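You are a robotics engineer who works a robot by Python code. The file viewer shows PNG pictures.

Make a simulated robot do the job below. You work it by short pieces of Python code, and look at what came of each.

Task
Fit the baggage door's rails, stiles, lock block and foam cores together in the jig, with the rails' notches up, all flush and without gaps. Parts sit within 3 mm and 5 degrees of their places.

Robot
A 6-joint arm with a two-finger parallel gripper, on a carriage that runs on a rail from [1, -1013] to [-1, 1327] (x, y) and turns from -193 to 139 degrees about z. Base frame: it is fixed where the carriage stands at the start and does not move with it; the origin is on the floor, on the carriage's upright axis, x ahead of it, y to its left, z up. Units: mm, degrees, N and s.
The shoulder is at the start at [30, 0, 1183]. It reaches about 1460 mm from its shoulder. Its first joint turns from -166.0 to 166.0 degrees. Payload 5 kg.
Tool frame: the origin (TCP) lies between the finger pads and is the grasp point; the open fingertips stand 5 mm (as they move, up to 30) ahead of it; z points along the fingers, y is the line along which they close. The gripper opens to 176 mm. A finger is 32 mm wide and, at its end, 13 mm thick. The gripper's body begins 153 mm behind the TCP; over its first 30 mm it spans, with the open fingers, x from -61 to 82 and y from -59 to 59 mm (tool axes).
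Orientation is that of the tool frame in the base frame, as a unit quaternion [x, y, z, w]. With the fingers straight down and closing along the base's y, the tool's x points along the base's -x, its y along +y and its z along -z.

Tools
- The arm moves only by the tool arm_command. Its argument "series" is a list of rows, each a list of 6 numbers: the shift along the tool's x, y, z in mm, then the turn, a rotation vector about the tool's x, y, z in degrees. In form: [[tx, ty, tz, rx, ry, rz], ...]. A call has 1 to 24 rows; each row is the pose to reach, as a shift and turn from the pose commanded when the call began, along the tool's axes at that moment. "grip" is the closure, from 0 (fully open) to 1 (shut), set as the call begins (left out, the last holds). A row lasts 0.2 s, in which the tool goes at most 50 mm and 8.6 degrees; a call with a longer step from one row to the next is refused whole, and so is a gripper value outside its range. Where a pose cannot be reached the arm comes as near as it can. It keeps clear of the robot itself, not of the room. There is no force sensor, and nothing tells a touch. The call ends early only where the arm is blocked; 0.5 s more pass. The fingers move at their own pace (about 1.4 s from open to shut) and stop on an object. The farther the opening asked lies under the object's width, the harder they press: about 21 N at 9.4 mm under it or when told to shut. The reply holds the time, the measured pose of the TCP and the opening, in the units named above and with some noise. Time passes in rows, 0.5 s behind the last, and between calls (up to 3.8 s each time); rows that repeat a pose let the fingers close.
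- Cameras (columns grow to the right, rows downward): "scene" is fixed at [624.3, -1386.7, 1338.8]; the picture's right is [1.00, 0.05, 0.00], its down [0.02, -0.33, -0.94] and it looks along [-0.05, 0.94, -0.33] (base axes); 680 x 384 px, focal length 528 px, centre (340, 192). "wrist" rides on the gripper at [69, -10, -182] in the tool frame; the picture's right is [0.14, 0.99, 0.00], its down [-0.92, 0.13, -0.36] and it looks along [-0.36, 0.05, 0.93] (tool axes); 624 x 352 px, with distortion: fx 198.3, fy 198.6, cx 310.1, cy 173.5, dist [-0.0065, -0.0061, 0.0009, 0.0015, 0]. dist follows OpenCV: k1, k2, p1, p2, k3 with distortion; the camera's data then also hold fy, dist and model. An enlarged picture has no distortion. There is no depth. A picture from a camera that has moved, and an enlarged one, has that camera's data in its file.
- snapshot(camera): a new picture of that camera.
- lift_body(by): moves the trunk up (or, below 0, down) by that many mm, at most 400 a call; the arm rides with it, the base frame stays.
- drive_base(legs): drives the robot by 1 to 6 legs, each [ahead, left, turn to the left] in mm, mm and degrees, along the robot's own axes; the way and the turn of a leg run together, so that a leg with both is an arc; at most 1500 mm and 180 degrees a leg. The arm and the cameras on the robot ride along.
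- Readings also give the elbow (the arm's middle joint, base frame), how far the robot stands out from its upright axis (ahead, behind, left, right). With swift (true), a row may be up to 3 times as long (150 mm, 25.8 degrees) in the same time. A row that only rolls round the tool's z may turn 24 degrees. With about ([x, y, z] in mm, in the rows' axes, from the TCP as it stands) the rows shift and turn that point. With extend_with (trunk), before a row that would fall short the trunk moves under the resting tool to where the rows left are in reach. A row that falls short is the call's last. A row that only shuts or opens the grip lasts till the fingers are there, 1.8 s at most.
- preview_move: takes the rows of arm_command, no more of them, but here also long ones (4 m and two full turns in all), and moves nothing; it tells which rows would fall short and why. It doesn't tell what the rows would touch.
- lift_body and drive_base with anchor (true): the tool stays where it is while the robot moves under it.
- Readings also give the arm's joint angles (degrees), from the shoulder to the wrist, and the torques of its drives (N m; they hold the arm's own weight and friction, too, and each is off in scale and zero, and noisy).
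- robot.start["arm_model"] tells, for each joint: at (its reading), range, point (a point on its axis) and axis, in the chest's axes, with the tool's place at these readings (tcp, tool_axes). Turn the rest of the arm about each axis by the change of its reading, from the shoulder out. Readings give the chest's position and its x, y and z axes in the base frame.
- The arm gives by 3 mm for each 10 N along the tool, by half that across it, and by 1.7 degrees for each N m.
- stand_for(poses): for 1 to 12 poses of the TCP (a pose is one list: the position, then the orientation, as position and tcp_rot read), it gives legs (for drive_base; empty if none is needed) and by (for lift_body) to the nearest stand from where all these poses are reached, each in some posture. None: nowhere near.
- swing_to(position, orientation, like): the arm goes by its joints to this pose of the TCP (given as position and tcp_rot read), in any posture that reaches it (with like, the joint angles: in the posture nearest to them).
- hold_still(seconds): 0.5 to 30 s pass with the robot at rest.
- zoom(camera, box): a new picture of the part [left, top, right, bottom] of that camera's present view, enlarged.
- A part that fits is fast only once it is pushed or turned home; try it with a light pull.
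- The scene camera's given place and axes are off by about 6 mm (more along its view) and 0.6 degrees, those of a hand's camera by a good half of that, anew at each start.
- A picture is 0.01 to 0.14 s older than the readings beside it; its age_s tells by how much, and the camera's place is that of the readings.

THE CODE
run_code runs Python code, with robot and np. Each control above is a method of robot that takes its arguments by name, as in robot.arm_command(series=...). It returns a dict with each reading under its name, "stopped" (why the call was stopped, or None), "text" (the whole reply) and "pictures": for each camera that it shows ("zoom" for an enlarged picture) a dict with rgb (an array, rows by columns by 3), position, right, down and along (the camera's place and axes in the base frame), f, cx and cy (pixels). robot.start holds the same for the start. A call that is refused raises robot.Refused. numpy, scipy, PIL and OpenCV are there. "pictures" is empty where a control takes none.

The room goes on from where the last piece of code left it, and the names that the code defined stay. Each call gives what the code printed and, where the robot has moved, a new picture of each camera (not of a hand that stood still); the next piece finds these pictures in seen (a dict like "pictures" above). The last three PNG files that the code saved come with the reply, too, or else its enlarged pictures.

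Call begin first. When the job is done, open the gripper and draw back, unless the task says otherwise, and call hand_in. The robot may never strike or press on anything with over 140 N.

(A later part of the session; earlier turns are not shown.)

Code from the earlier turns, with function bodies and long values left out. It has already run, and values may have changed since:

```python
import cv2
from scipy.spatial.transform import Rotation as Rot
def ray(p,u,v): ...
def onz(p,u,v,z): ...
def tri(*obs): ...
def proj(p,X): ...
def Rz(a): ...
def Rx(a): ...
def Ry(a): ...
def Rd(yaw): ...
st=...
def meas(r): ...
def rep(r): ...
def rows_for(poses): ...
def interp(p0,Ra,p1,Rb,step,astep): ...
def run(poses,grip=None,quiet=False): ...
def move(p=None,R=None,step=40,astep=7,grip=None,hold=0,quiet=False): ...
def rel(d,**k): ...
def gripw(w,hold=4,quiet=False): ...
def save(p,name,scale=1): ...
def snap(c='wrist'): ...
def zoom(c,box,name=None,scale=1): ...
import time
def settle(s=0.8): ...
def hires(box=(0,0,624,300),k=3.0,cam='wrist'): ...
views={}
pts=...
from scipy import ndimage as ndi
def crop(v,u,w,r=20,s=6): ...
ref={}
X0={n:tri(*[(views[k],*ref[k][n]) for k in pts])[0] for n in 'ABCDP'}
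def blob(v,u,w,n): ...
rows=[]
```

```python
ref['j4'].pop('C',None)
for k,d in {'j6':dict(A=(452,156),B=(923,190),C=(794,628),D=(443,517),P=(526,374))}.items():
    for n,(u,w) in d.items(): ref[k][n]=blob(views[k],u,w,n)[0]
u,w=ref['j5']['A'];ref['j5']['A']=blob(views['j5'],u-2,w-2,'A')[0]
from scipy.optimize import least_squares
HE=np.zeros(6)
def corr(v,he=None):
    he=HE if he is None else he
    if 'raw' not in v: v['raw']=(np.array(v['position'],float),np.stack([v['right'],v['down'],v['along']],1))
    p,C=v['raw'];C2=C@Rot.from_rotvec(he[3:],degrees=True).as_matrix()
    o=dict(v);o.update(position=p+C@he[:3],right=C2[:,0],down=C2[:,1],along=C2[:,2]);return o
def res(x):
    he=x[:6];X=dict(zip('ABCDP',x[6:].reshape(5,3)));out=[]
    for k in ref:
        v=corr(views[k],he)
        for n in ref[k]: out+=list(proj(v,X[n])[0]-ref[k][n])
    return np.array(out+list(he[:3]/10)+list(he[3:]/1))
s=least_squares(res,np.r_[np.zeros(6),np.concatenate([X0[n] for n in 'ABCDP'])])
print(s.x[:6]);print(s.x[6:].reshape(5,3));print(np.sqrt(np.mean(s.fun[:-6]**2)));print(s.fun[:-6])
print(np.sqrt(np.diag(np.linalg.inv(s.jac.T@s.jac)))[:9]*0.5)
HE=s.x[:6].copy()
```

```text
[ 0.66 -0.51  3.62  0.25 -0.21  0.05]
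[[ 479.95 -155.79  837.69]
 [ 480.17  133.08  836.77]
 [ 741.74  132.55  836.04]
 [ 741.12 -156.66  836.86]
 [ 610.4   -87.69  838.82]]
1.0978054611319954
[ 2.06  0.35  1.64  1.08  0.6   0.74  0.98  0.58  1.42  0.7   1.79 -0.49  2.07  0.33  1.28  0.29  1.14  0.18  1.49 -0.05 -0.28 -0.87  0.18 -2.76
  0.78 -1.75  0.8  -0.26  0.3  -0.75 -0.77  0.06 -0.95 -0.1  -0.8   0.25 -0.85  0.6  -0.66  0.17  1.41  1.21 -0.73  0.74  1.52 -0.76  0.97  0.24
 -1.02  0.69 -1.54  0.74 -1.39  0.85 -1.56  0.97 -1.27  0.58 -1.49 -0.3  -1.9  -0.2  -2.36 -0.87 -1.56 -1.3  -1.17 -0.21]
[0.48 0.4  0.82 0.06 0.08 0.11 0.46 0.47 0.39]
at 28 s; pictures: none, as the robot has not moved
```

```python
ks=list(ref)
def pert(v,d):
    # d: shift (base), turn (base, deg) about camera position
    o=dict(v);Q=Rot.from_rotvec(d[3:],degrees=True).as_matrix()
    o.update(position=v['position']+d[:3],right=Q@v['right'],down=Q@v['down'],along=Q@v['along']);return o
def res2(x):
    he=x[:6];X=dict(zip('ABCDP',x[6:21].reshape(5,3)));D=x[21:].reshape(-1,6);out=[]
    for k,d in zip(ks,D):
        v=pert(corr(views[k],he),d)
        for n in ref[k]: out+=list((proj(v,X[n])[0]-ref[k][n])/0.25)
        out+=list(d[:3]/0.4)+list(d[3:]/0.08)
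    return np.array(out+list(he[:3]/3)+list(he[3:]/0.35))
s2=least_squares(res2,np.r_[s.x,np.zeros(6*len(ks))])
print(s2.x[:6]);print(s2.x[6:21].reshape(5,3));print(s2.x[21:].reshape(-1,6));print(s2.cost*2,len(s2.fun)-len(s2.x))
print(np.sqrt(np.diag(np.linalg.inv(s2.jac.T@s2.jac)))[:9])
HE=s2.x[:6].copy();XJ=dict(zip('ABCDP',s2.x[6:21].reshape(5,3)))
VJ={k:pert(corr(views[k]),d) for k,d in zip(ks,s2.x[21:].reshape(-1,6))}
def ortho(v,z,xr,yr,s=3,grid=0):
    """picture: right=+y, down=+x"""
    ys=np.arange(yr[0],yr[1],1/s);xs=np.arange(xr[0],xr[1],1/s)
    Y,X=np.meshgrid(ys,xs);P=np.stack([X.ravel(),Y.ravel(),np.full(X.size,z)],1)
    uv=proj(v,P).reshape(*X.shape,2).astype(np.float32)
    im=cv2.remap(v['rgb'],uv[...,0],uv[...,1],cv2.INTER_CUBIC)
    if grid:
        ov=im.copy()
        for x in np.arange(np.ceil(xr[0]/grid)*grid,xr[1],grid):
            r=int(round((x-xr[0])*s));cv2.line(ov,(0,r),(im.shape[1],r),(0,255,255),1);cv2.putText(im,'%d'%x,(2,r-2),0,0.4,(255,255,0),1);cv2.putText(ov,'%d'%x,(2,r-2),0,0.4,(255,255,0),1)
        for y in np.arange(np.ceil(yr[0]/grid)*grid,yr[1],grid):
            c=int(round((y-yr[0])*s));cv2.line(ov,(c,0),(c,im.shape[0]),(0,255,255),1);cv2.putText(im,'%d'%y,(c+2,12),0,0.4,(255,255,0),1);cv2.putText(ov,'%d'%y,(c+2,12),0,0.4,(255,255,0),1)
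        im=cv2.addWeighted(im,0.7,ov,0.3,0)
    return im
def hp(im): 
    g=cv2.cvtColor(im,cv2.COLOR_RGB2GRAY).astype(np.float32);return cv2.GaussianBlur(g,(0,0),1)-cv2.GaussianBlur(g,(0,0),6)
def sweep(va,vb,xr,yr,zs):
    o=[np.corrcoef(hp(ortho(va,z,xr,yr,2)).ravel(),hp(ortho(vb,z,xr,yr,2)).ravel())[0,1] for z in zs];return zs[int(np.argmax(o))],round(max(o),2)
print('skin',sweep(VJ['j3'],VJ['j1'],(520,700),(-40,90),np.arange(800,840,0.5)),sweep(VJ['j4'],VJ['j2'],(520,700),(-40,90),np.arange(800,840,0.5)),sweep(VJ['j0'],VJ['j2'],(520,700),(-40,90),np.arange(800,840,0.5)))
save(ortho(VJ['j3'],836,(460,770),(-180,160),4,20),'a.png')
```

```text
[ 0.64 -0.89  3.05  0.14 -0.18 -0.01]
[[ 480.21 -156.01  837.73]
 [ 480.32  132.89  837.55]
 [ 741.75  132.93  836.89]
 [ 741.41 -156.5   837.28]
 [ 610.63  -87.66  839.16]]
[[ 0.19  0.51  0.2   0.06 -0.01 -0.08]
 [-0.34 -0.11  0.48  0.01  0.04  0.06]
 [-0.05  0.64  0.63  0.08 -0.02 -0.  ]
 [ 0.11 -0.21  0.14 -0.02 -0.03 -0.01]
 [-0.14  0.1  -1.22  0.03  0.    0.01]
 [ 0.22 -0.31 -0.   -0.04 -0.04 -0.04]
 [-0.01 -0.62 -0.22 -0.12  0.03  0.01]]
40.54946677063918 53
[0.4  0.52 1.68 0.06 0.08 0.14 0.79 0.82 0.86]
skin (np.float64(819.5), np.float64(0.89)) (np.float64(820.5), np.float64(0.94)) (np.float64(821.0), np.float64(0.94))
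at 28 s; pictures: a.png
```

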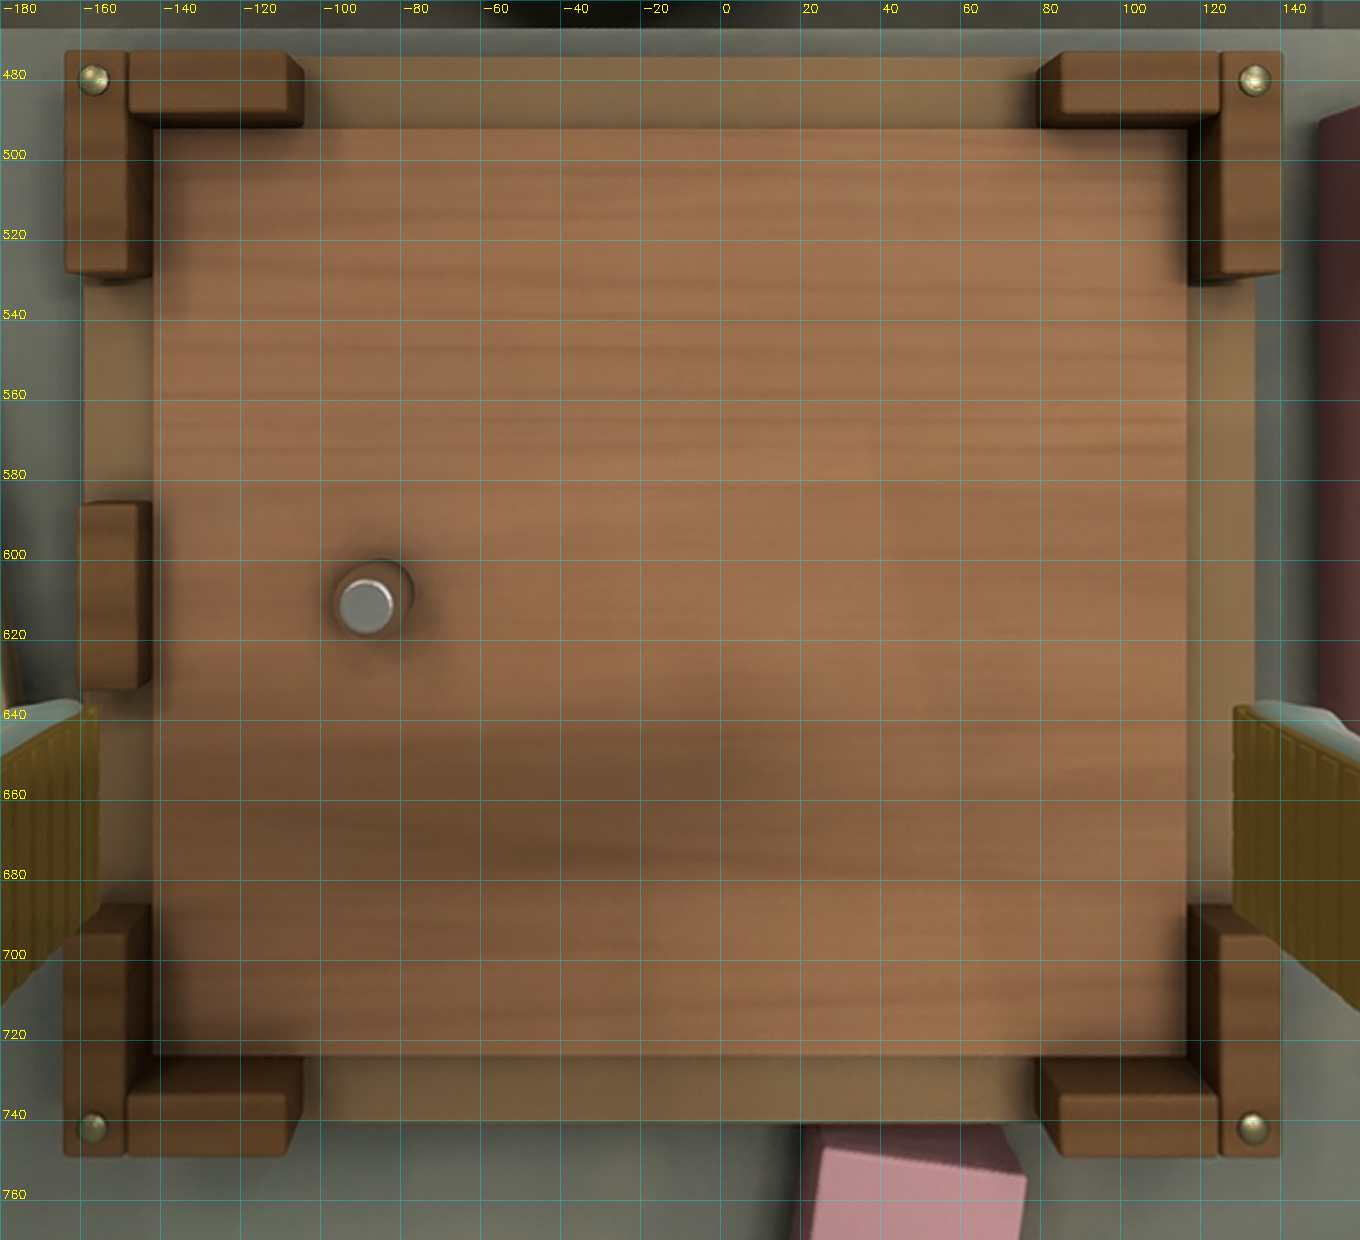

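```python
for nm,p,R in [('b0',[640,-390,970],Rd(0)),('b1',[630,-400,980],Rd(82)),('b2',[630,-340,980],Rd(-82))]:
    move(p,R,astep=8,quiet=True);settle(1.2);rep(st['last'])
    views[nm]=hires((100,0,560,240))
save(views['b0'],'a.png');save(views['b1'],'b.png');save(views['b2'],'c.png')
```

```text
t 31.8 pos [ 639.3 -391.1  970.6] err [-0.7 -1.1  0.6] rerr [-0.23, -0.23, -0.11] w 176.2 stop None
t 35.6 pos [ 630.9 -400.   978.9] err [ 0.9  0.  -1.1] rerr [-0.01, -0.16, -0.03] w 176.2 stop None
t 41.4 pos [ 630.8 -339.7  980.8] err [0.8 0.3 0.8] rerr [-0.09, 0.08, -0.05] w 176.2 stop None
at 41 s; pictures: scene, wrist, a.png, b.png, c.png
```

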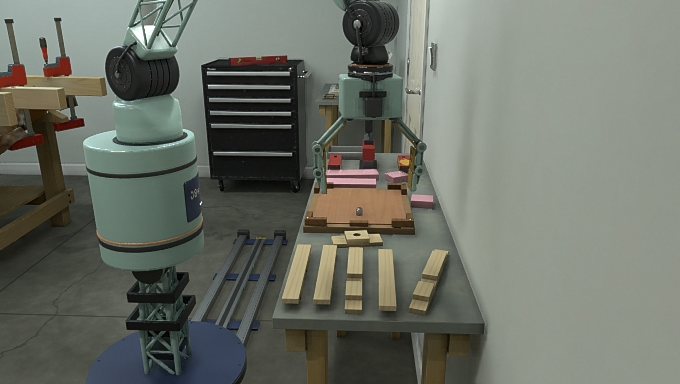

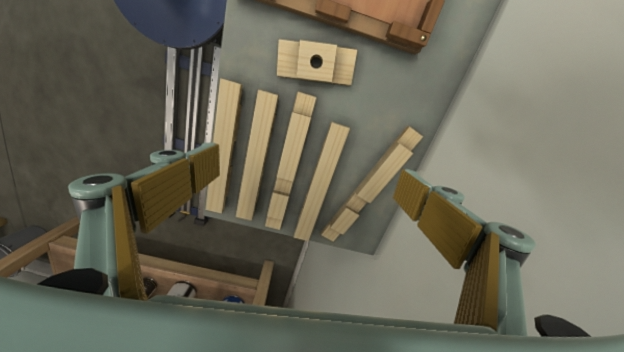

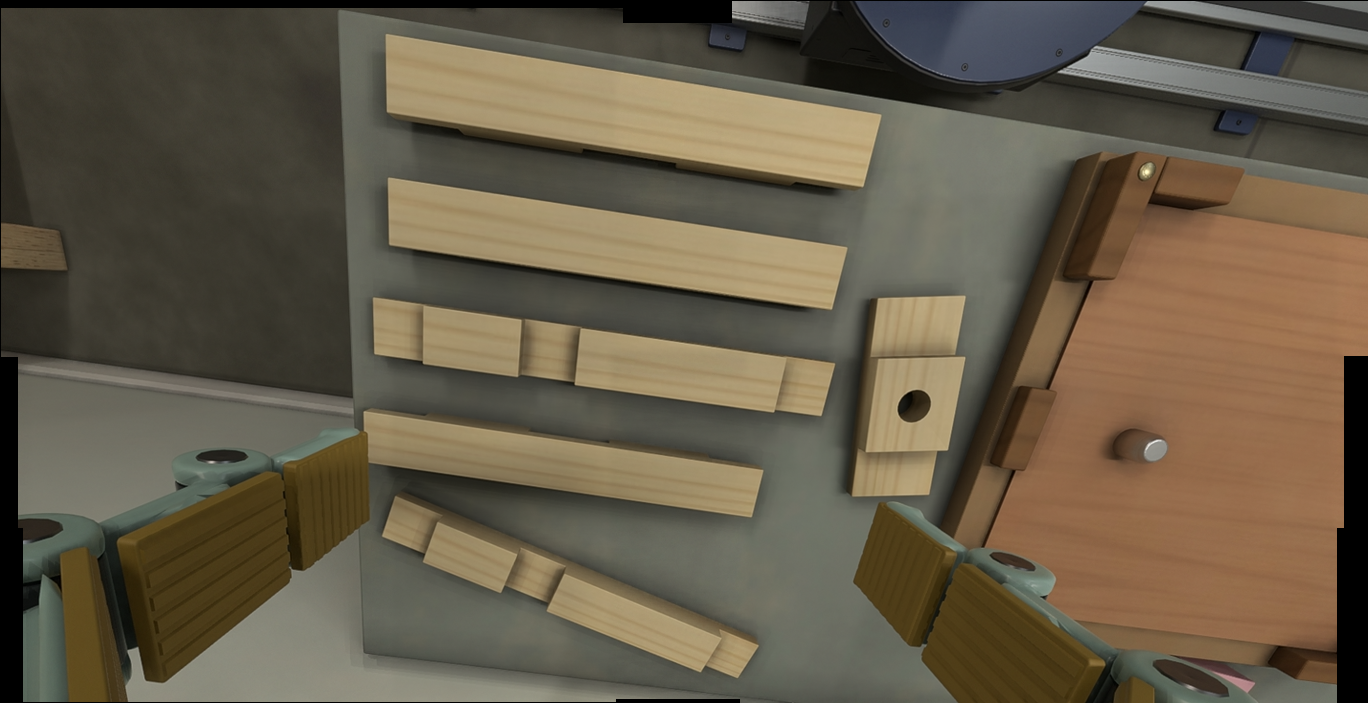

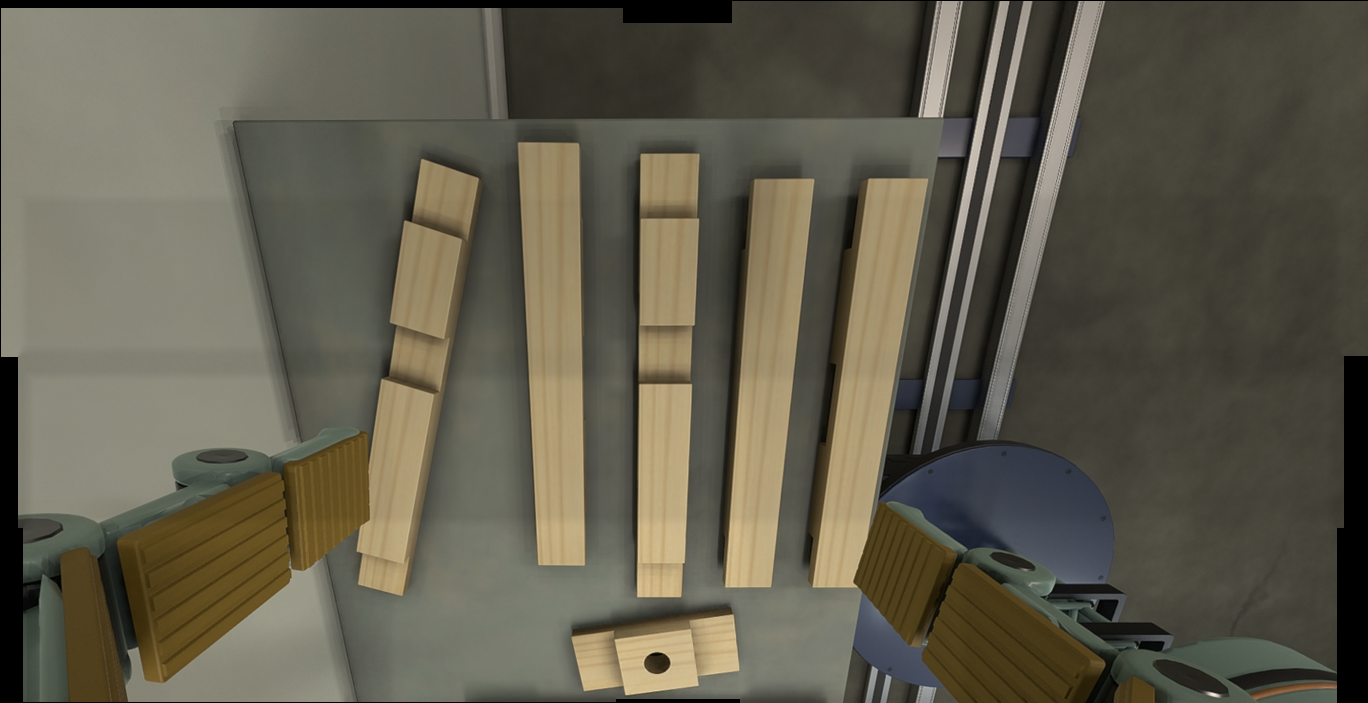

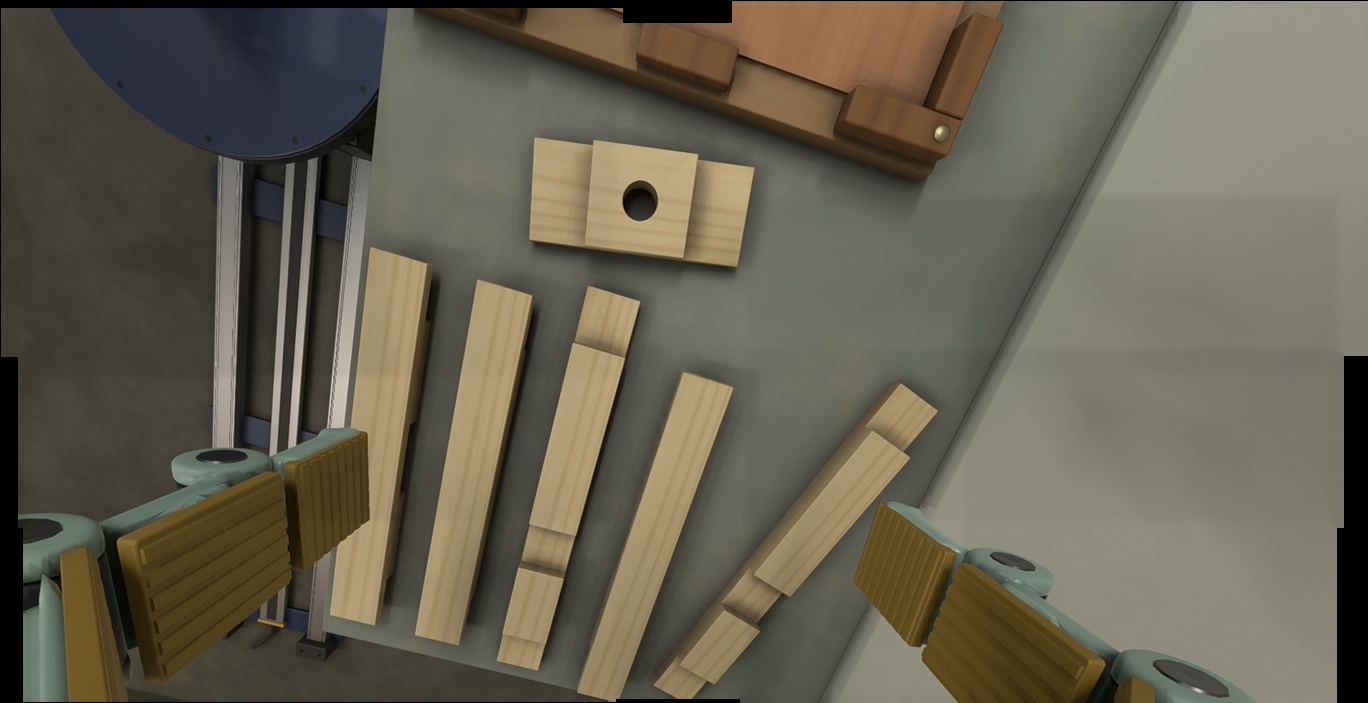

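```python
B0,B1,B2=[corr(views[k]) for k in('b0','b1','b2')]
for nm,o in dict(s1a=[(B0,387,113),(B1,869,178),(B2,375,625)],s1b=[(B0,864,186),(B1,813,587),(B2,429,264)],s1c=[(B0,386,34),(B1,927,178),(B2,330,615)],
 s2a=[(B0,388,178),(B1,814,179),(B2,415,635)],s2b=[(B0,832,309),(B1,726,587),(B2,532,295)],
 r1a=[(B0,373,297),(B1,699,153),(B2,497,661)],r1b=[(B0,822,415),(B1,637,597),(B2,640,301)],
 r1top1=[(B0,423,306),(B1,699,218)],r1top2=[(B0,522,319),(B1,695,325),(B2,518,566)],r1top3=[(B0,580,328),(B1,692,384),(B2,529,524)],r1top4=[(B0,786,357),(B1,685,563),(B2,573,343)],
 s3a=[(B0,364,411),(B1,579,143),(B2,577,692)],s3b=[(B0,752,517),(B1,538,565),(B2,733,387)],
 r2a=[(B0,395,497),(B1,478,178)],r2b=[(B0,739,678),(B1,358,584),(B2,938,411)],
 La=[(B0,965,295),(B1,732,614),(B2,535,138)],Lb=[(B0,853,495),(B1,572,635),(B2,736,266)],Lc=[(B0,965,356),(B2,593,140)],Ld=[(B0,867,451),(B1,615,638),(B2,683,258)],
 tab=[(B0,364,652),(B1,234,123)],tab2=[(B0,339,11),(B1,943,118)]).items(): print(nm,tri(*o))
```

```text
s1a (array([ 501.73, -528.42,  821.63]), [0.4, 0.8, 0.5])
s1b (array([ 501.61, -284.52,  820.58]), [1.1, 0.7, 0.5])
s1c (array([ 470.5 , -528.36,  821.82]), [0.9, 1.6, 0.7])
s2a (array([ 530.54, -528.01,  822.62]), [0.7, 1.2, 0.5])
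s2b (array([ 561.29, -284.65,  820.8 ]), [0.4, 0.7, 0.4])
r1a (array([ 590.21, -542.33,  811.29]), [0.7, 1.1, 0.4])
r1b (array([ 621.65, -270.62,  809.81]), [0.8, 1.0, 0.6])
r1top1 (array([ 590.48, -510.15,  821.51]), [0.7, 0.7])
r1top2 (array([ 589.73, -455.3 ,  820.49]), [0.3, 0.9, 0.6])
r1top3 (array([ 590.23, -422.2 ,  822.27]), [0.5, 1.0, 0.5])
r1top4 (array([ 590.09, -303.64,  821.56]), [0.4, 0.7, 0.3])
s3a (array([ 653.83, -544.51,  822.62]), [0.4, 0.8, 0.5])
s3b (array([ 689.12, -301.79,  821.35]), [0.4, 0.8, 0.7])
r2a (array([ 710.03, -530.64,  813.54]), [0.4, 0.4])
r2b (array([ 819.87, -281.1 ,  810.98]), [1.0, 0.7, 0.5])
La (array([ 535.91, -195.1 ,  745.88]), [20.6, 19.7, 4.8])
Lb (array([ 669.77, -237.08,  808.21]), [1.3, 1.0, 0.7])
Lc (array([ 575.37, -203.24,  822.65]), [0.0, 0.0])
Ld (array([ 637.75, -242.49,  820.29]), [1.4, 1.0, 0.6])
tab (array([ 840.64, -558.49,  805.27]), [0.7, 0.7])
tab2 (array([ 456.11, -561.58,  796.24]), [1.0, 1.0])
at 41 s; pictures: none, as the robot has not moved
```

```python
def prof_model(prof,W):
    """profile polygon (l,z), extruded along w. returns edges"""
    E=[];n=len(prof)
    for i in range(n):
        (a,b),(c,d)=prof[i],prof[(i+1)%n]
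        for w in(-W/2,W/2): E.append(((a,w,b),(c,w,d)))
        E.append(((a,-W/2,b),(a,W/2,b)))
    return np.array(E,float)
def m_rail(d):
    L,W,H,h,e,n0,n1=[d[k] for k in('rL','W','H','h','re','rn0','rn1')]
    pr=[(-L/2,0),(L/2,0),(L/2,h),(L/2-e,h),(L/2-e,H),(n1,H),(n1,h),(n0,h),(n0,H),(-L/2+e,H),(-L/2+e,h),(-L/2,h)]
    bx=[(-L/2,L/2,0,h),(-L/2+e,n0,0,H),(n1,L/2-e,0,H)]
    return prof_model(pr,W),[((a,-W/2,c),(b,W/2,dd)) for a,b,c,dd in bx]
def m_stile(d,notch=True):
    L,W,H,h,e,n=[d[k] for k in('sL','sW','H','h','se','sn')]
    pr=[(-L/2,H),(-L/2,h),(-L/2+e,h),(-L/2+e,0)]+([(-n/2,0),(-n/2,h),(n/2,h),(n/2,0)] if notch else [])+[(L/2-e,0),(L/2-e,h),(L/2,h),(L/2,H)]
    bx=[(-L/2,L/2,h,H)]+([(-L/2+e,-n/2,0,H),(n/2,L/2-e,0,H)] if notch else [(-L/2+e,L/2-e,0,H)])
    return prof_model(pr,W),[((a,-W/2,c),(b,W/2,dd)) for a,b,c,dd in bx]
def m_lock(d):
    L,W,H,h,m=[d[k] for k in('lL','lW','H','h','lm')]
    pr=[(-L/2,0),(L/2,0),(L/2,h),(m/2,h),(m/2,H),(-m/2,H),(-m/2,h),(-L/2,h)]
    bx=[(-L/2,L/2,0,h),(-m/2,m/2,0,H)]
    return prof_model(pr,W),[((a,-W/2,c),(b,W/2,dd)) for a,b,c,dd in bx]
def m_box(L,W,H):
    return prof_model([(-L/2,0),(L/2,0),(L/2,H),(-L/2,H)],W),[((-L/2,-W/2,0),(L/2,W/2,H))]
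MOD={'R1':m_rail,'R2':m_rail,'S1':m_stile,'S3':m_stile,'S2':lambda d:m_stile(d,False),'L':m_lock}
def poseM(q):
    """q: x,y,z,yaw[,pitch(about part y),roll(about part x)]"""
    R=Rz(q[3])
    if len(q)>4: R=R@Ry(q[4])@Rx(q[5])
    return np.array(q[:3],float),R
def hidden(P,cam,objs,shr=0.25):
    hid=np.zeros(len(P),bool)
    for (t,R),bxs in objs:
        p=(P-t)@R;c=(cam-t)@R;dd=c-p;dd[np.abs(dd)<1e-9]=1e-9
        for lo,hi in bxs:
            lo=np.array(lo)+shr;hi=np.array(hi)-shr
            t0=(lo-p)/dd;t1=(hi-p)/dd
            tn=np.minimum(t0,t1).max(1);tf=np.maximum(t0,t1).min(1)
            hid|=(tf>np.maximum(tn,0))&(tn<1)
    return hid
def prep(v):
    if 'lab' not in v:
        a=cv2.cvtColor(v['rgb'].astype(np.float32)/255,cv2.COLOR_RGB2Lab);v['lab']=cv2.GaussianBlur(a,(0,0),0.7)
    return v['lab']
def samples(E,sp=3.0,margin=1.5):
    idx=[];ts=[]
    for i,(a,b) in enumerate(E):
        L=np.linalg.norm(b-a);n=max(1,int((L-2*margin)/sp))
        for t in (margin+(np.arange(n)+0.5)*(L-2*margin)/n)/L: idx.append(i);ts.append(t)
    return np.array(idx),np.array(ts)
def ptsof(E,idx,ts): return E[idx,0]*(1-ts[:,None])+E[idx,1]*ts[:,None]
def search(v,uv,nr,rad,thr=1.2):
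    lab=prep(v);ss=np.arange(-rad-1,rad+1.01,0.25)
    P=uv[:,None,:]+nr[:,None,:]*ss[None,:,None];tg=np.stack([-nr[:,1],nr[:,0]],1)
    pr=sum(cv2.remap(lab,(P[...,0]+k*tg[:,None,0]).astype(np.float32),(P[...,1]+k*tg[:,None,1]).astype(np.float32),cv2.INTER_LINEAR) for k in(-1.5,0,1.5))/3
    g=np.linalg.norm((pr[:,4:]-pr[:,:-4])*np.array([1,1.3,1.3]),axis=2);sc=ss[2:-2]
    loc=np.zeros_like(g,bool);loc[:,1:-1]=(g[:,1:-1]>=g[:,:-2])&(g[:,1:-1]>=g[:,2:])
    score=np.where(loc,np.sqrt(g)*np.exp(-0.5*(sc/(rad*0.7))**2),0);j=score.argmax(1).clip(1,g.shape[1]-2);i=np.arange(len(uv))
    a,b,c=g[i,j-1],g[i,j],g[i,j+1];off=sc[j]+0.25*np.clip(0.5*(a-c)/np.minimum(a-2*b+c,-1e-6),-.5,.5)
    return off,b*(score.max(1)>0)
def fit(vs,build,x0,sig,rads=(6,3,2,1.5),vsig=None,verbose=True,thr=1.5,sp=3.0):
    """build(x)-> list of (name,(t,R),E,boxes,use). vs: views. vsig=(mm,deg) lets each view's pose float"""
    x0=np.array(x0,float);sig=np.array(sig,float);free=sig>0;nf=free.sum()
    z=np.zeros(nf+(6*len(vs) if vsig else 0))
    def unpack(z):
        x=x0.copy();x[free]+=z[:nf]*sig[free]
        V=[pert(v,z[nf+6*i:nf+6*i+6]*np.repeat(vsig,3)) for i,v in enumerate(vs)] if vsig else vs
        return x,V
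    for v in vs: prep(v)
    for rad in rads:
        x,V=unpack(z);ob=build(x);occ=[(o[1],o[3]) for o in ob];obs=[]
        for oi,(nm,(t,R),E,bx,use) in enumerate(ob):
            if not use: continue
            idx,ts=samples(E,sp);P=ptsof(E,idx,ts)@R.T+t;D=(E[idx,1]-E[idx,0])@R.T;D/=np.linalg.norm(D,axis=1)[:,None]
            for vi,v in enumerate(V):
                uv=proj(v,P);tg=proj(v,P+D)-uv;ln=np.linalg.norm(tg,axis=1);tg/=ln[:,None];nr=np.stack([tg[:,1],-tg[:,0]],1)
                h,w=v['rgb'].shape[:2];dep=(P-v['position'])@v['along']
                ok=~hidden(P,v['position'],occ)&(uv[:,0]>10)&(uv[:,1]>10)&(uv[:,0]<w-10)&(uv[:,1]<h-10)&(ln*dep/v['f']>0.35)&(dep>10)
                if 'mask' in v: ok[ok]&=~v['mask'][uv[ok,1].astype(int),uv[ok,0].astype(int)]
                # drop samples with another visible parallel edge close by
                ii=np.where(ok)[0]
                if len(ii)==0: continue
                du=uv[ii][:,None]-uv[ii][None];dn=np.abs((du*nr[ii][:,None]).sum(2));dt=np.abs((du*tg[ii][:,None]).sum(2))
                cl=(dn<2.5)&(dt<sp*ln[ii][:,None]*0.7)&(idx[ii][:,None]!=idx[ii][None])&(np.abs((tg[ii][:,None]*tg[ii][None]).sum(2))>0.8)
                ii=ii[~cl.any(1)]
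                if len(ii)==0: continue
                off,g=search(v,uv[ii],nr[ii],rad);k=g>thr;ii=ii[k]
                if len(ii): obs.append((oi,vi,idx[ii],ts[ii],uv[ii]+nr[ii]*off[k,None],nr[ii],np.clip(g[k]/6,0.25,1)))
        def f(z):
            x,V=unpack(z);ob=build(x);out=[]
            for oi,vi,idx,ts,q,nr,wt in obs:
                _,(t,R),E,_,_=ob[oi];out.append(((proj(V[vi],ptsof(E,idx,ts)@R.T+t)-q)*nr).sum(1)*wt)
            r=np.concatenate(out);c=max(0.4,rad/4)
            return np.r_[np.sign(r)*c*np.sqrt(np.log1p((r/c)**2))/0.8,z]
        s=least_squares(f,z,max_nfev=12,diff_step=None,x_scale='jac');z=s.x
    x,V=unpack(z);sd=np.zeros(len(x));sd[free]=np.sqrt(np.diag(np.linalg.inv(s.jac.T@s.jac)))[:nf]*sig[free]
    r=s.fun[:-len(z)]*0.8
    if verbose: print('n',len(r),'median|r|',round(float(np.median(np.abs(r))),2))
    return x,V,sd
def overlay(v,ob,scale=1,box=None,col=(255,0,0)):
    im=v['rgb'];o=np.zeros(2)
    if box: im=im[box[1]:box[3],box[0]:box[2]];o=np.array(box[:2])
    im=cv2.resize(im,None,fx=scale,fy=scale,interpolation=cv2.INTER_CUBIC).copy();occ=[(a[1],a[3]) for a in ob]
    for nm,(t,R),E,bx,use in ob:
        if len(E)==0: continue
        idx,ts=samples(E,1.5,0.2);P=ptsof(E,idx,ts)@R.T+t;P=P[~hidden(P,v['position'],occ)]
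        for u,w in (proj(v,P)-o+0.5)*scale-0.5:
            u,w=int(round(u)),int(round(w))
            if 0<=u<im.shape[1] and 0<=w<im.shape[0]: im[w,u]=col if use else (0,255,255)
    return im
def openmask(v):
    m=np.zeros(v['rgb'].shape[:2],np.uint8)
    for pl in ([(0,505),(160,480),(165,440),(330,415),(378,422),(378,545),(300,600),(180,720),(180,900),(0,900)],[(845,585),(875,492),(925,500),(1060,550),(1270,680),(1300,900),(1000,900),(900,660)]):
        cv2.fillPoly(m,[np.array(pl,np.int32)],1)
    return m.astype(bool)|ndi.binary_dilation(v['rgb'].sum(2)==0,iterations=8)
for v in(B0,B1,B2): v['mask']=openmask(v)
DIM=dict(rL=272,W=31.3,H=22,h=11,re=32.4,rn0=-48.9,rn1=-15.8,sL=244,sW=31.3,se=32,sn=52,lL=120,lW=50,lm=56)
PO=dict(S1=[486,-406.5,800,90],S2=[546,-406.3,800,90],R1=[606,-406.5,800,90],S3=[671.5,-423,800,89.1],R2=[765,-406,800,71.5],L=[610,-222,800,8])
print(onz(B2,640,200,822),onz(B2,535,138,811),onz(B2,754,168,811),onz(B2,736,266,811),onz(B2,530,239,811),onz(B2,593,140,822),onz(B2,697,154,822))
print(onz(B0,395,497,811),onz(B0,383,537,811),onz(B0,757,645,811),onz(B0,739,678,811))
```

```text
[ 606.51 -222.65  822.  ] [ 544.   -208.42  811.  ] [ 661.51 -189.4   811.  ] [ 668.9  -237.88  811.  ] [ 551.94 -256.68  811.  ] [ 575.28 -203.11  822.  ] [ 629.11 -194.27  822.  ]
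[ 710.72 -531.91  811.  ] [ 740.63 -540.33  811.  ] [ 789.74 -273.18  811.  ] [ 819.93 -280.01  811.  ]
at 41 s; pictures: none, as the robot has not moved
```

```python
PO['L']=[606.5,-222.9,800,9.2];PO['R2']=[765.3,-406.3,800,73.0];DIM.update(lL=118.8,lW=49,lm=54.5)
dk=list(DIM);pk=list(PO)
def buildA(x):
    d=dict(zip(dk,x));zt=x[len(dk)];q=x[len(dk)+1:].reshape(-1,3)
    return [(n,poseM([a[0],a[1],zt,a[2]]),*MOD[n](d),True) for n,a in zip(pk,q)]
x0=np.r_[[DIM[k] for k in dk],800,np.concatenate([[PO[k][0],PO[k][1],PO[k][3]] for k in pk])]
sig=np.r_[np.full(len(dk),3.),3,np.tile([3,3,2],len(pk))]
t0=time.time();x,V,sd=fit([B0,B1,B2],buildA,x0,sig,vsig=(0.5,0.1),rads=(5,3,2,1.5));print(time.time()-t0)
print({k:(round(a,2),round(b,2)) for k,a,b in zip(dk,x.tolist(),sd.tolist())},x[len(dk)]);print(x[len(dk)+1:].reshape(-1,3))
xA=x;VA=V
save(overlay(V[0],buildA(x),2,(330,0,1000,700)),'a.png');save(overlay(V[2],buildA(x),2,(310,100,960,700)),'b.png')
```

```text
n 3639 median|r| 0.1
4.037735939025879
{'rL': (271.56, 0.83), 'W': (31.84, 0.11), 'H': (20.79, 0.12), 'h': (9.74, 0.12), 're': (32.4, 0.13), 'rn0': (-48.48, 0.17), 'rn1': (-15.46, 0.1), 'sL': (243.65, 0.74), 'sW': (31.73, 0.1), 'se': (32.36, 0.25), 'sn': (51.01, 0.56), 'lL': (119.75, 0.39), 'lW': (49.72, 0.17), 'lm': (54.82, 0.21)} 800.7987823205129
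[[ 485.65 -406.54   89.98]
 [ 545.65 -406.52   89.99]
 [ 605.67 -406.54   89.98]
 [ 671.35 -423.29   89.2 ]
 [ 764.8  -406.07   72.89]
 [ 606.71 -222.59    9.16]]
at 41 s; pictures: a.png, b.png
```

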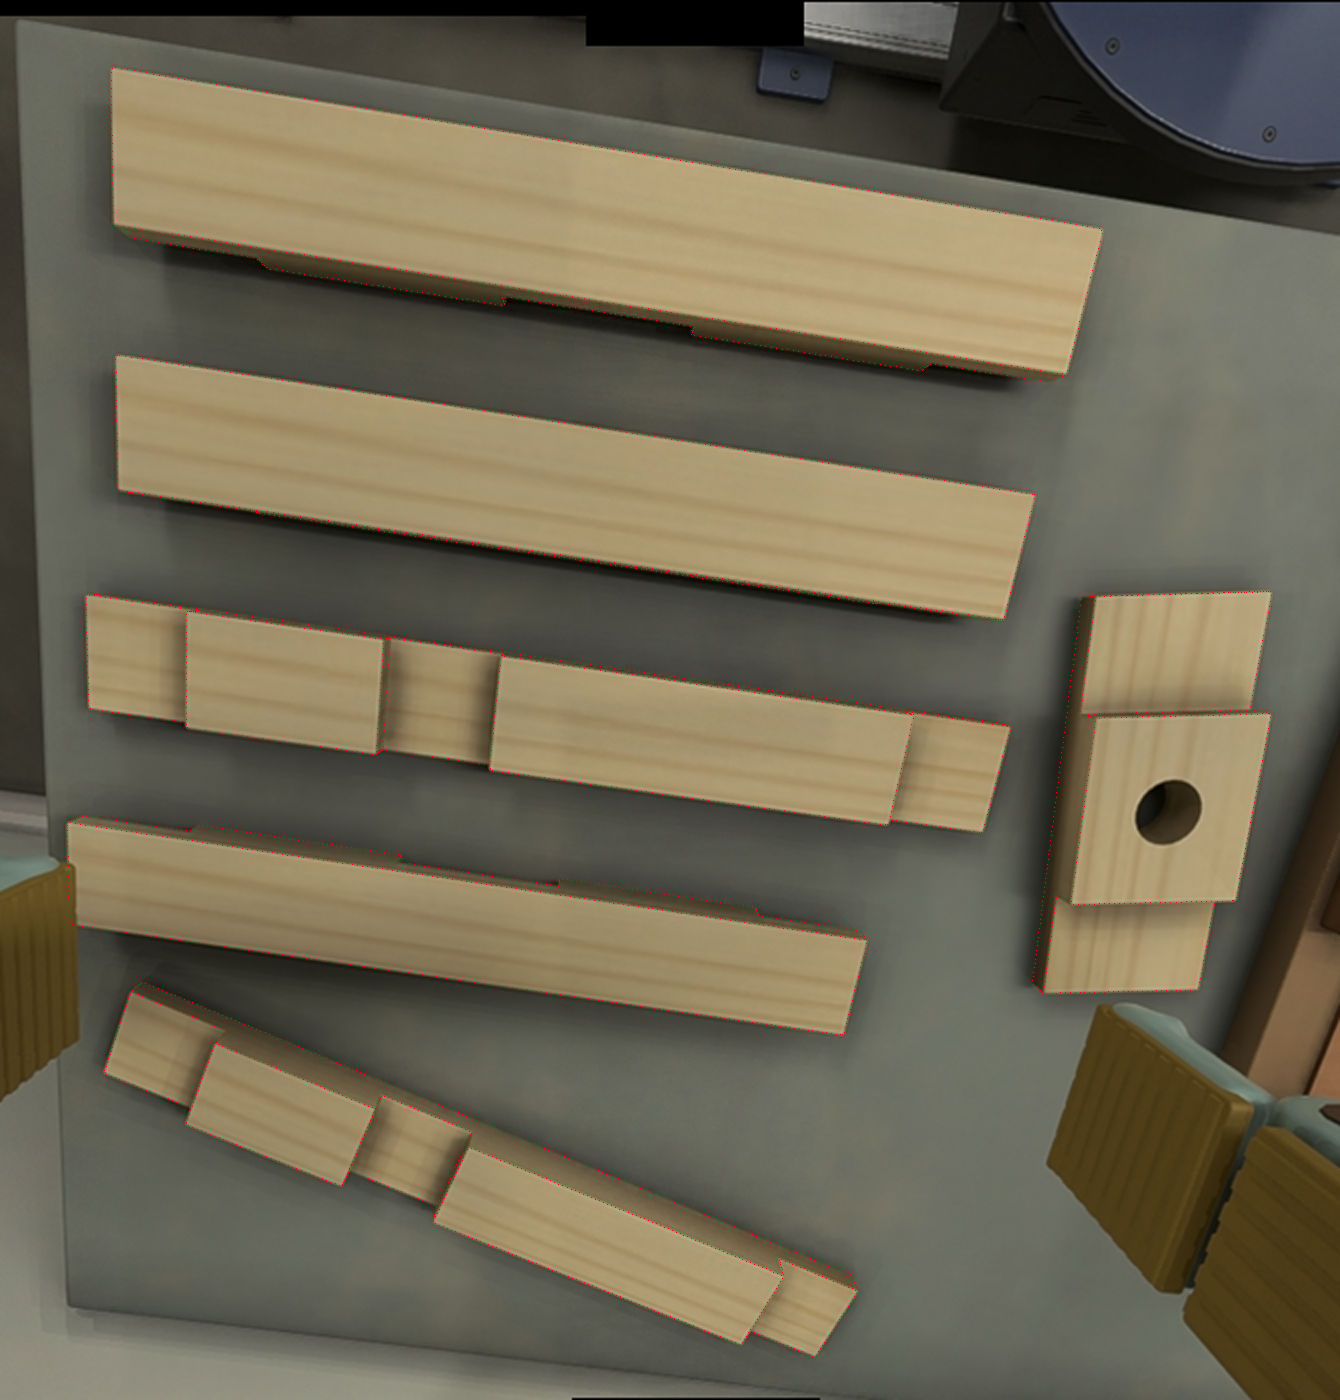

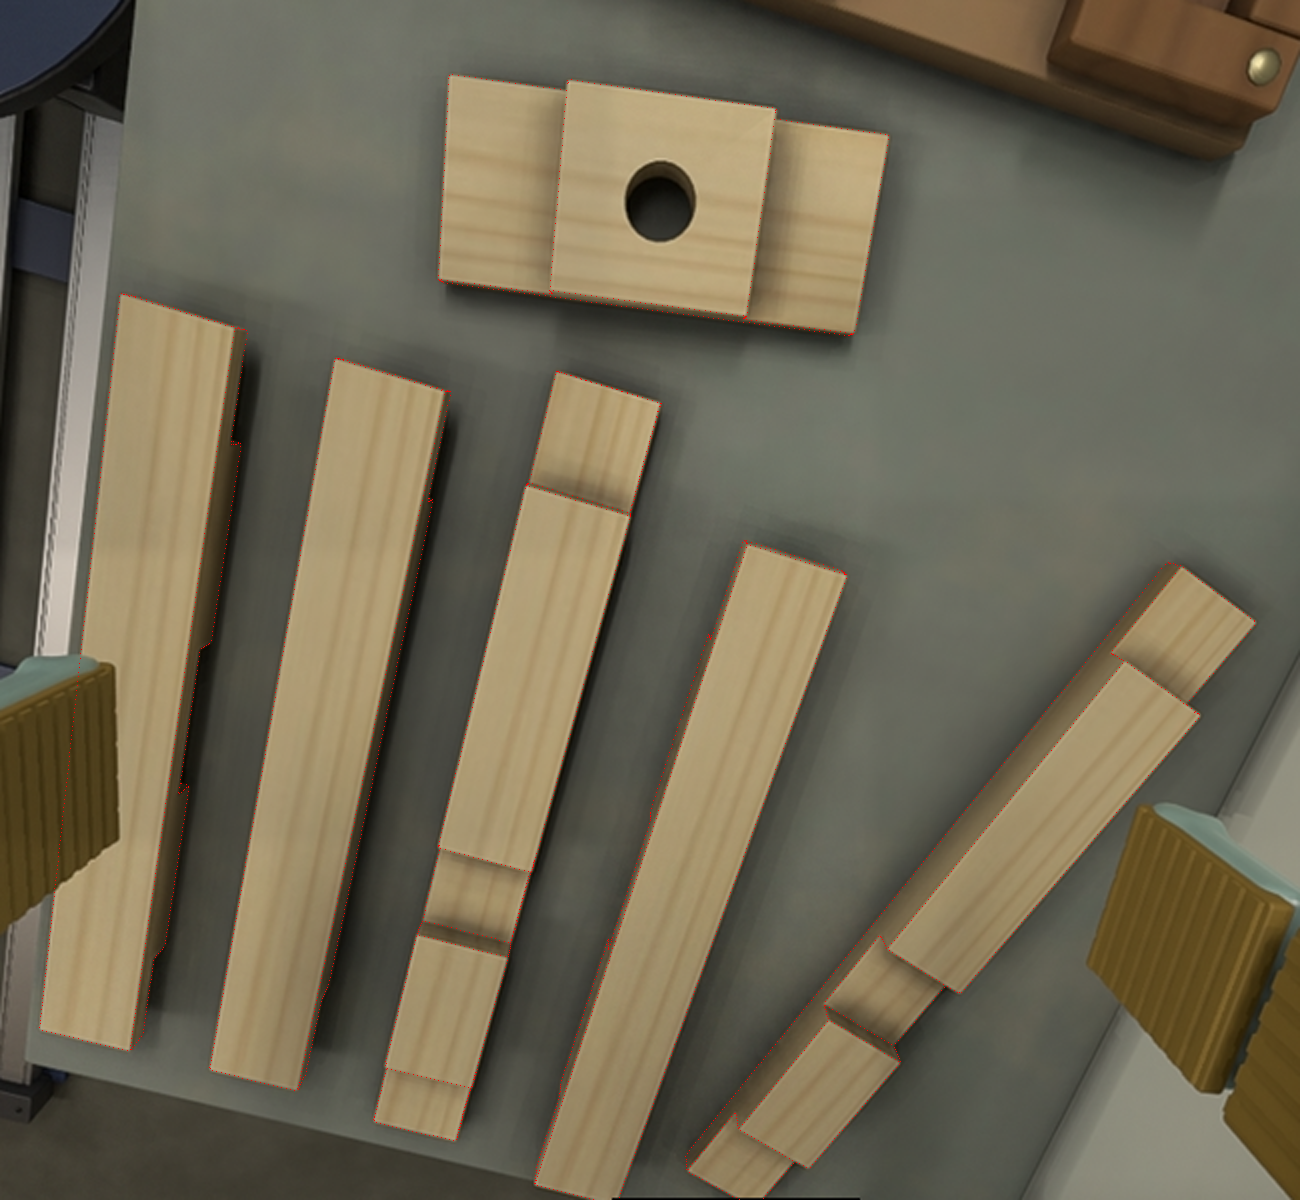

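```python
DIM=dict(zip(dk,xA[:len(dk)]));ZT=xA[len(dk)]
for n,a in zip(pk,xA[len(dk)+1:].reshape(-1,3)): PO[n]=[a[0],a[1],ZT,a[2]]
move([630,-100,1050],Rd(0),astep=8,quiet=True)
for nm,p,R in [('f0',[680,170,1060],Rd(0)),('f1',[660,130,1040],Rd(82))]:
    move(p,R,astep=8,quiet=True);settle(1.2);rep(st['last'])
    views[nm]=hires((100,0,560,240))
save(views['f0'],'a.png');save(views['f1'],'b.png')
zoom('scene',[300,80,460,215],'c.png',1.6)
```

```text
t 47.2 pos [ 678.   169.3 1057.1] err [-2.  -0.7 -2.9] rerr [-0.11, -0.11, -0.11] w 176.2 stop None
t 50.9 pos [ 660.3  130.6 1039.6] err [ 0.3  0.6 -0.4] rerr [-0.02, -0.32, -0.19] w 176.2 stop None
at 51 s; pictures: scene, wrist, a.png, b.png, c.png
```

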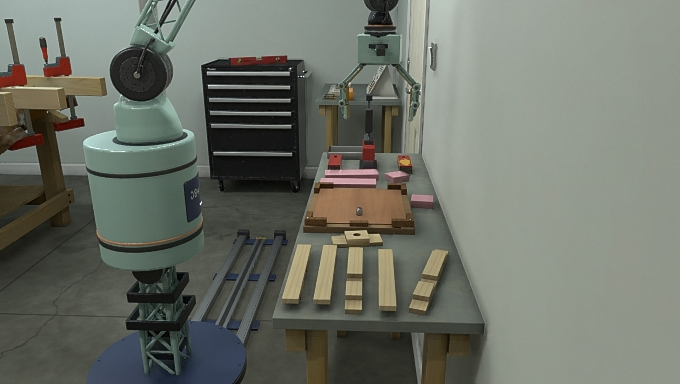

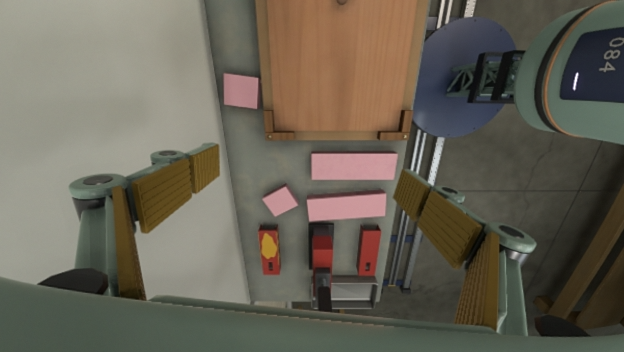

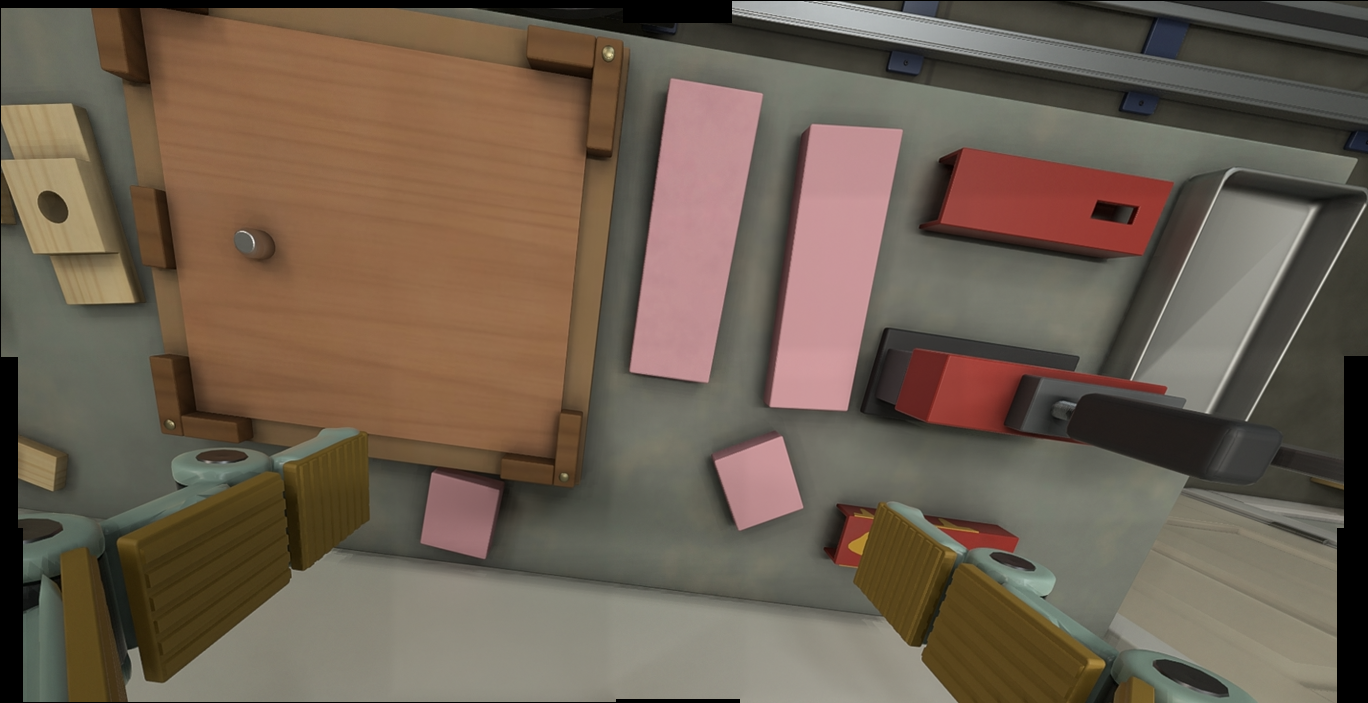

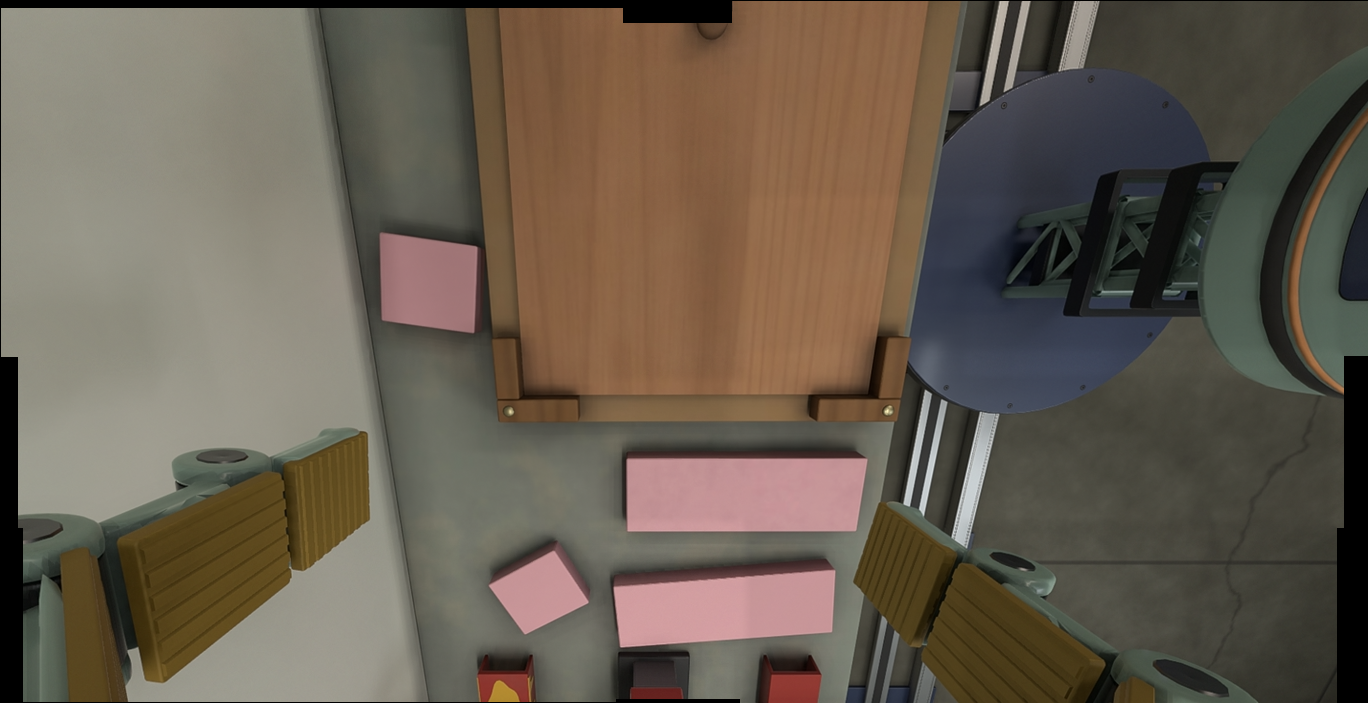

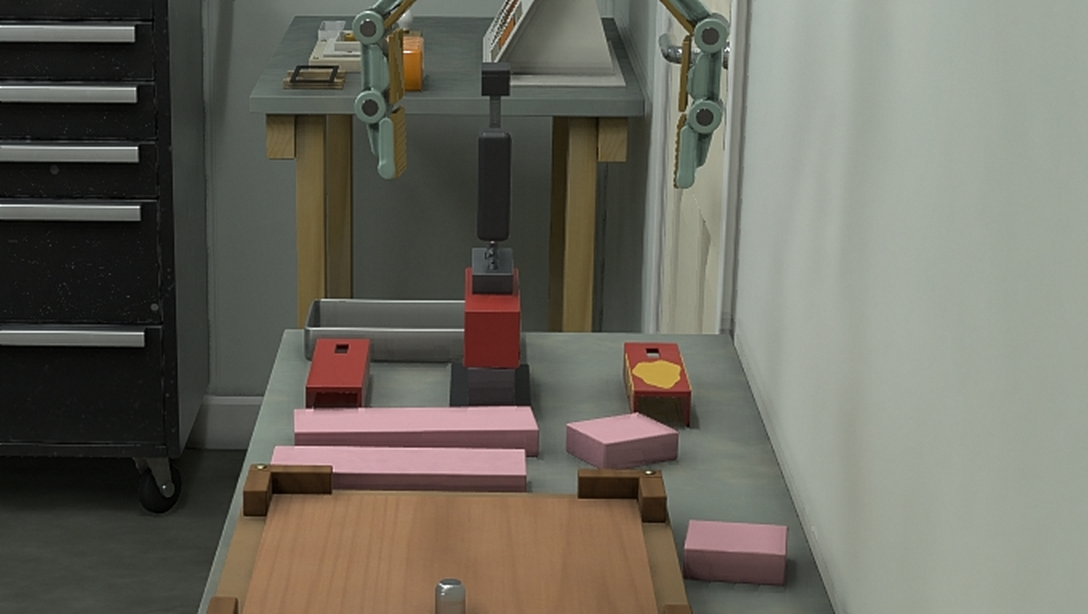

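```python
F0,F1=corr(views['f0']),corr(views['f1'])
for v in(F0,F1): v['mask']=openmask(v)
Sz=zoom('scene',[300,80,460,215])
print('clamp handle top',tri((F0,1240,450),(Sz,494/1.6,135/1.6)),'red front top',tri((F0,950,356),(Sz,466/1.6,310/1.6)), 'base corner',onz(F0,887,328,805),onz(F0,864,413,805))
for nm,o in dict(A1=[(F0,671,79),(F1,866,459)],A2=[(F0,762,94),(F1,856,531)],A3=[(F0,708,382),(F1,627,531)],A4=[(F0,630,372),(F1,627,459)],
 B1=[(F0,811,125),(F1,834,568)],B2=[(F0,902,129),(F1,832,632)],B3=[(F0,847,410),(F1,620,647)],B4=[(F0,769,406),(F1,615,581)],
 C1=[(F0,782,437),(F1,588,603)],C2=[(F0,803,508),(F1,526,634)],C3=[(F0,739,530),(F1,489,585)],C4=[(F0,715,460),(F1,553,554)],
 D1=[(F0,432,472),(F1,477,247)],D2=[(F0,499,488),(F1,474,333)],D3=[(F0,486,559),(F1,382,320)],D4=[(F0,421,544),(F1,380,234)]).items(): print(nm,tri(*o))
print('wall at floor',onz(B1,485,60,0),onz(B1,506,60,0),onz(B0,200,378,0),onz(B0,200,396,0))
print('bench back edge',onz(F1,340,150,800),onz(F1,410,600,800))
```

```text
clamp handle top (array([ 633.15,  430.56, 1002.37]), [2.0, 2.0]) red front top (array([614.4 , 363.16, 882.6 ]), [2.0, 2.0]) base corner [604.8  354.99 805.  ] [667.78 356.52 805.  ]
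A1 (array([482.44, 172.34, 820.18]), [0.1, 0.1])
A2 (array([483.36, 228.68, 824.14]), [0.2, 0.2])
A3 (array([659.39, 229.64, 821.29]), [0.4, 0.4])
A4 (array([659.71, 171.84, 821.56]), [0.0, 0.0])
B1 (array([492.63, 264.56, 815.98]), [0.2, 0.2])
B2 (array([489.67, 319.37, 824.42]), [0.0, 0.0])
B3 (array([665.35, 335.74, 822.19]), [0.3, 0.3])
B4 (array([670.73, 280.42, 809.68]), [1.2, 1.2])
C1 (array([691.32, 292.  , 824.42]), [0.2, 0.2])
C2 (array([744.2 , 321.58, 824.96]), [0.3, 0.3])
C3 (array([771.08, 276.48, 822.64]), [0.2, 0.2])
C4 (array([715.81, 245.07, 829.3 ]), [1.5, 1.5])
D1 (array([757.06,  29.23, 819.91]), [0.6, 0.6])
D2 (array([763.49,  82.32, 820.68]), [1.2, 1.2])
D3 (array([827.31,  74.21, 818.53]), [0.2, 0.2])
D4 (array([818.32,  21.96, 823.46]), [0.1, 0.1])
wall at floor [ 870.78 -852.83    0.  ] [ 834.91 -852.66    0.  ] [  837.27 -1244.18     0.  ] [  874.84 -1249.36     0.  ]
bench back edge [845.98 -29.36 800.  ] [847.48 303.55 800.  ]
at 51 s; pictures: 172_zoom.png
```

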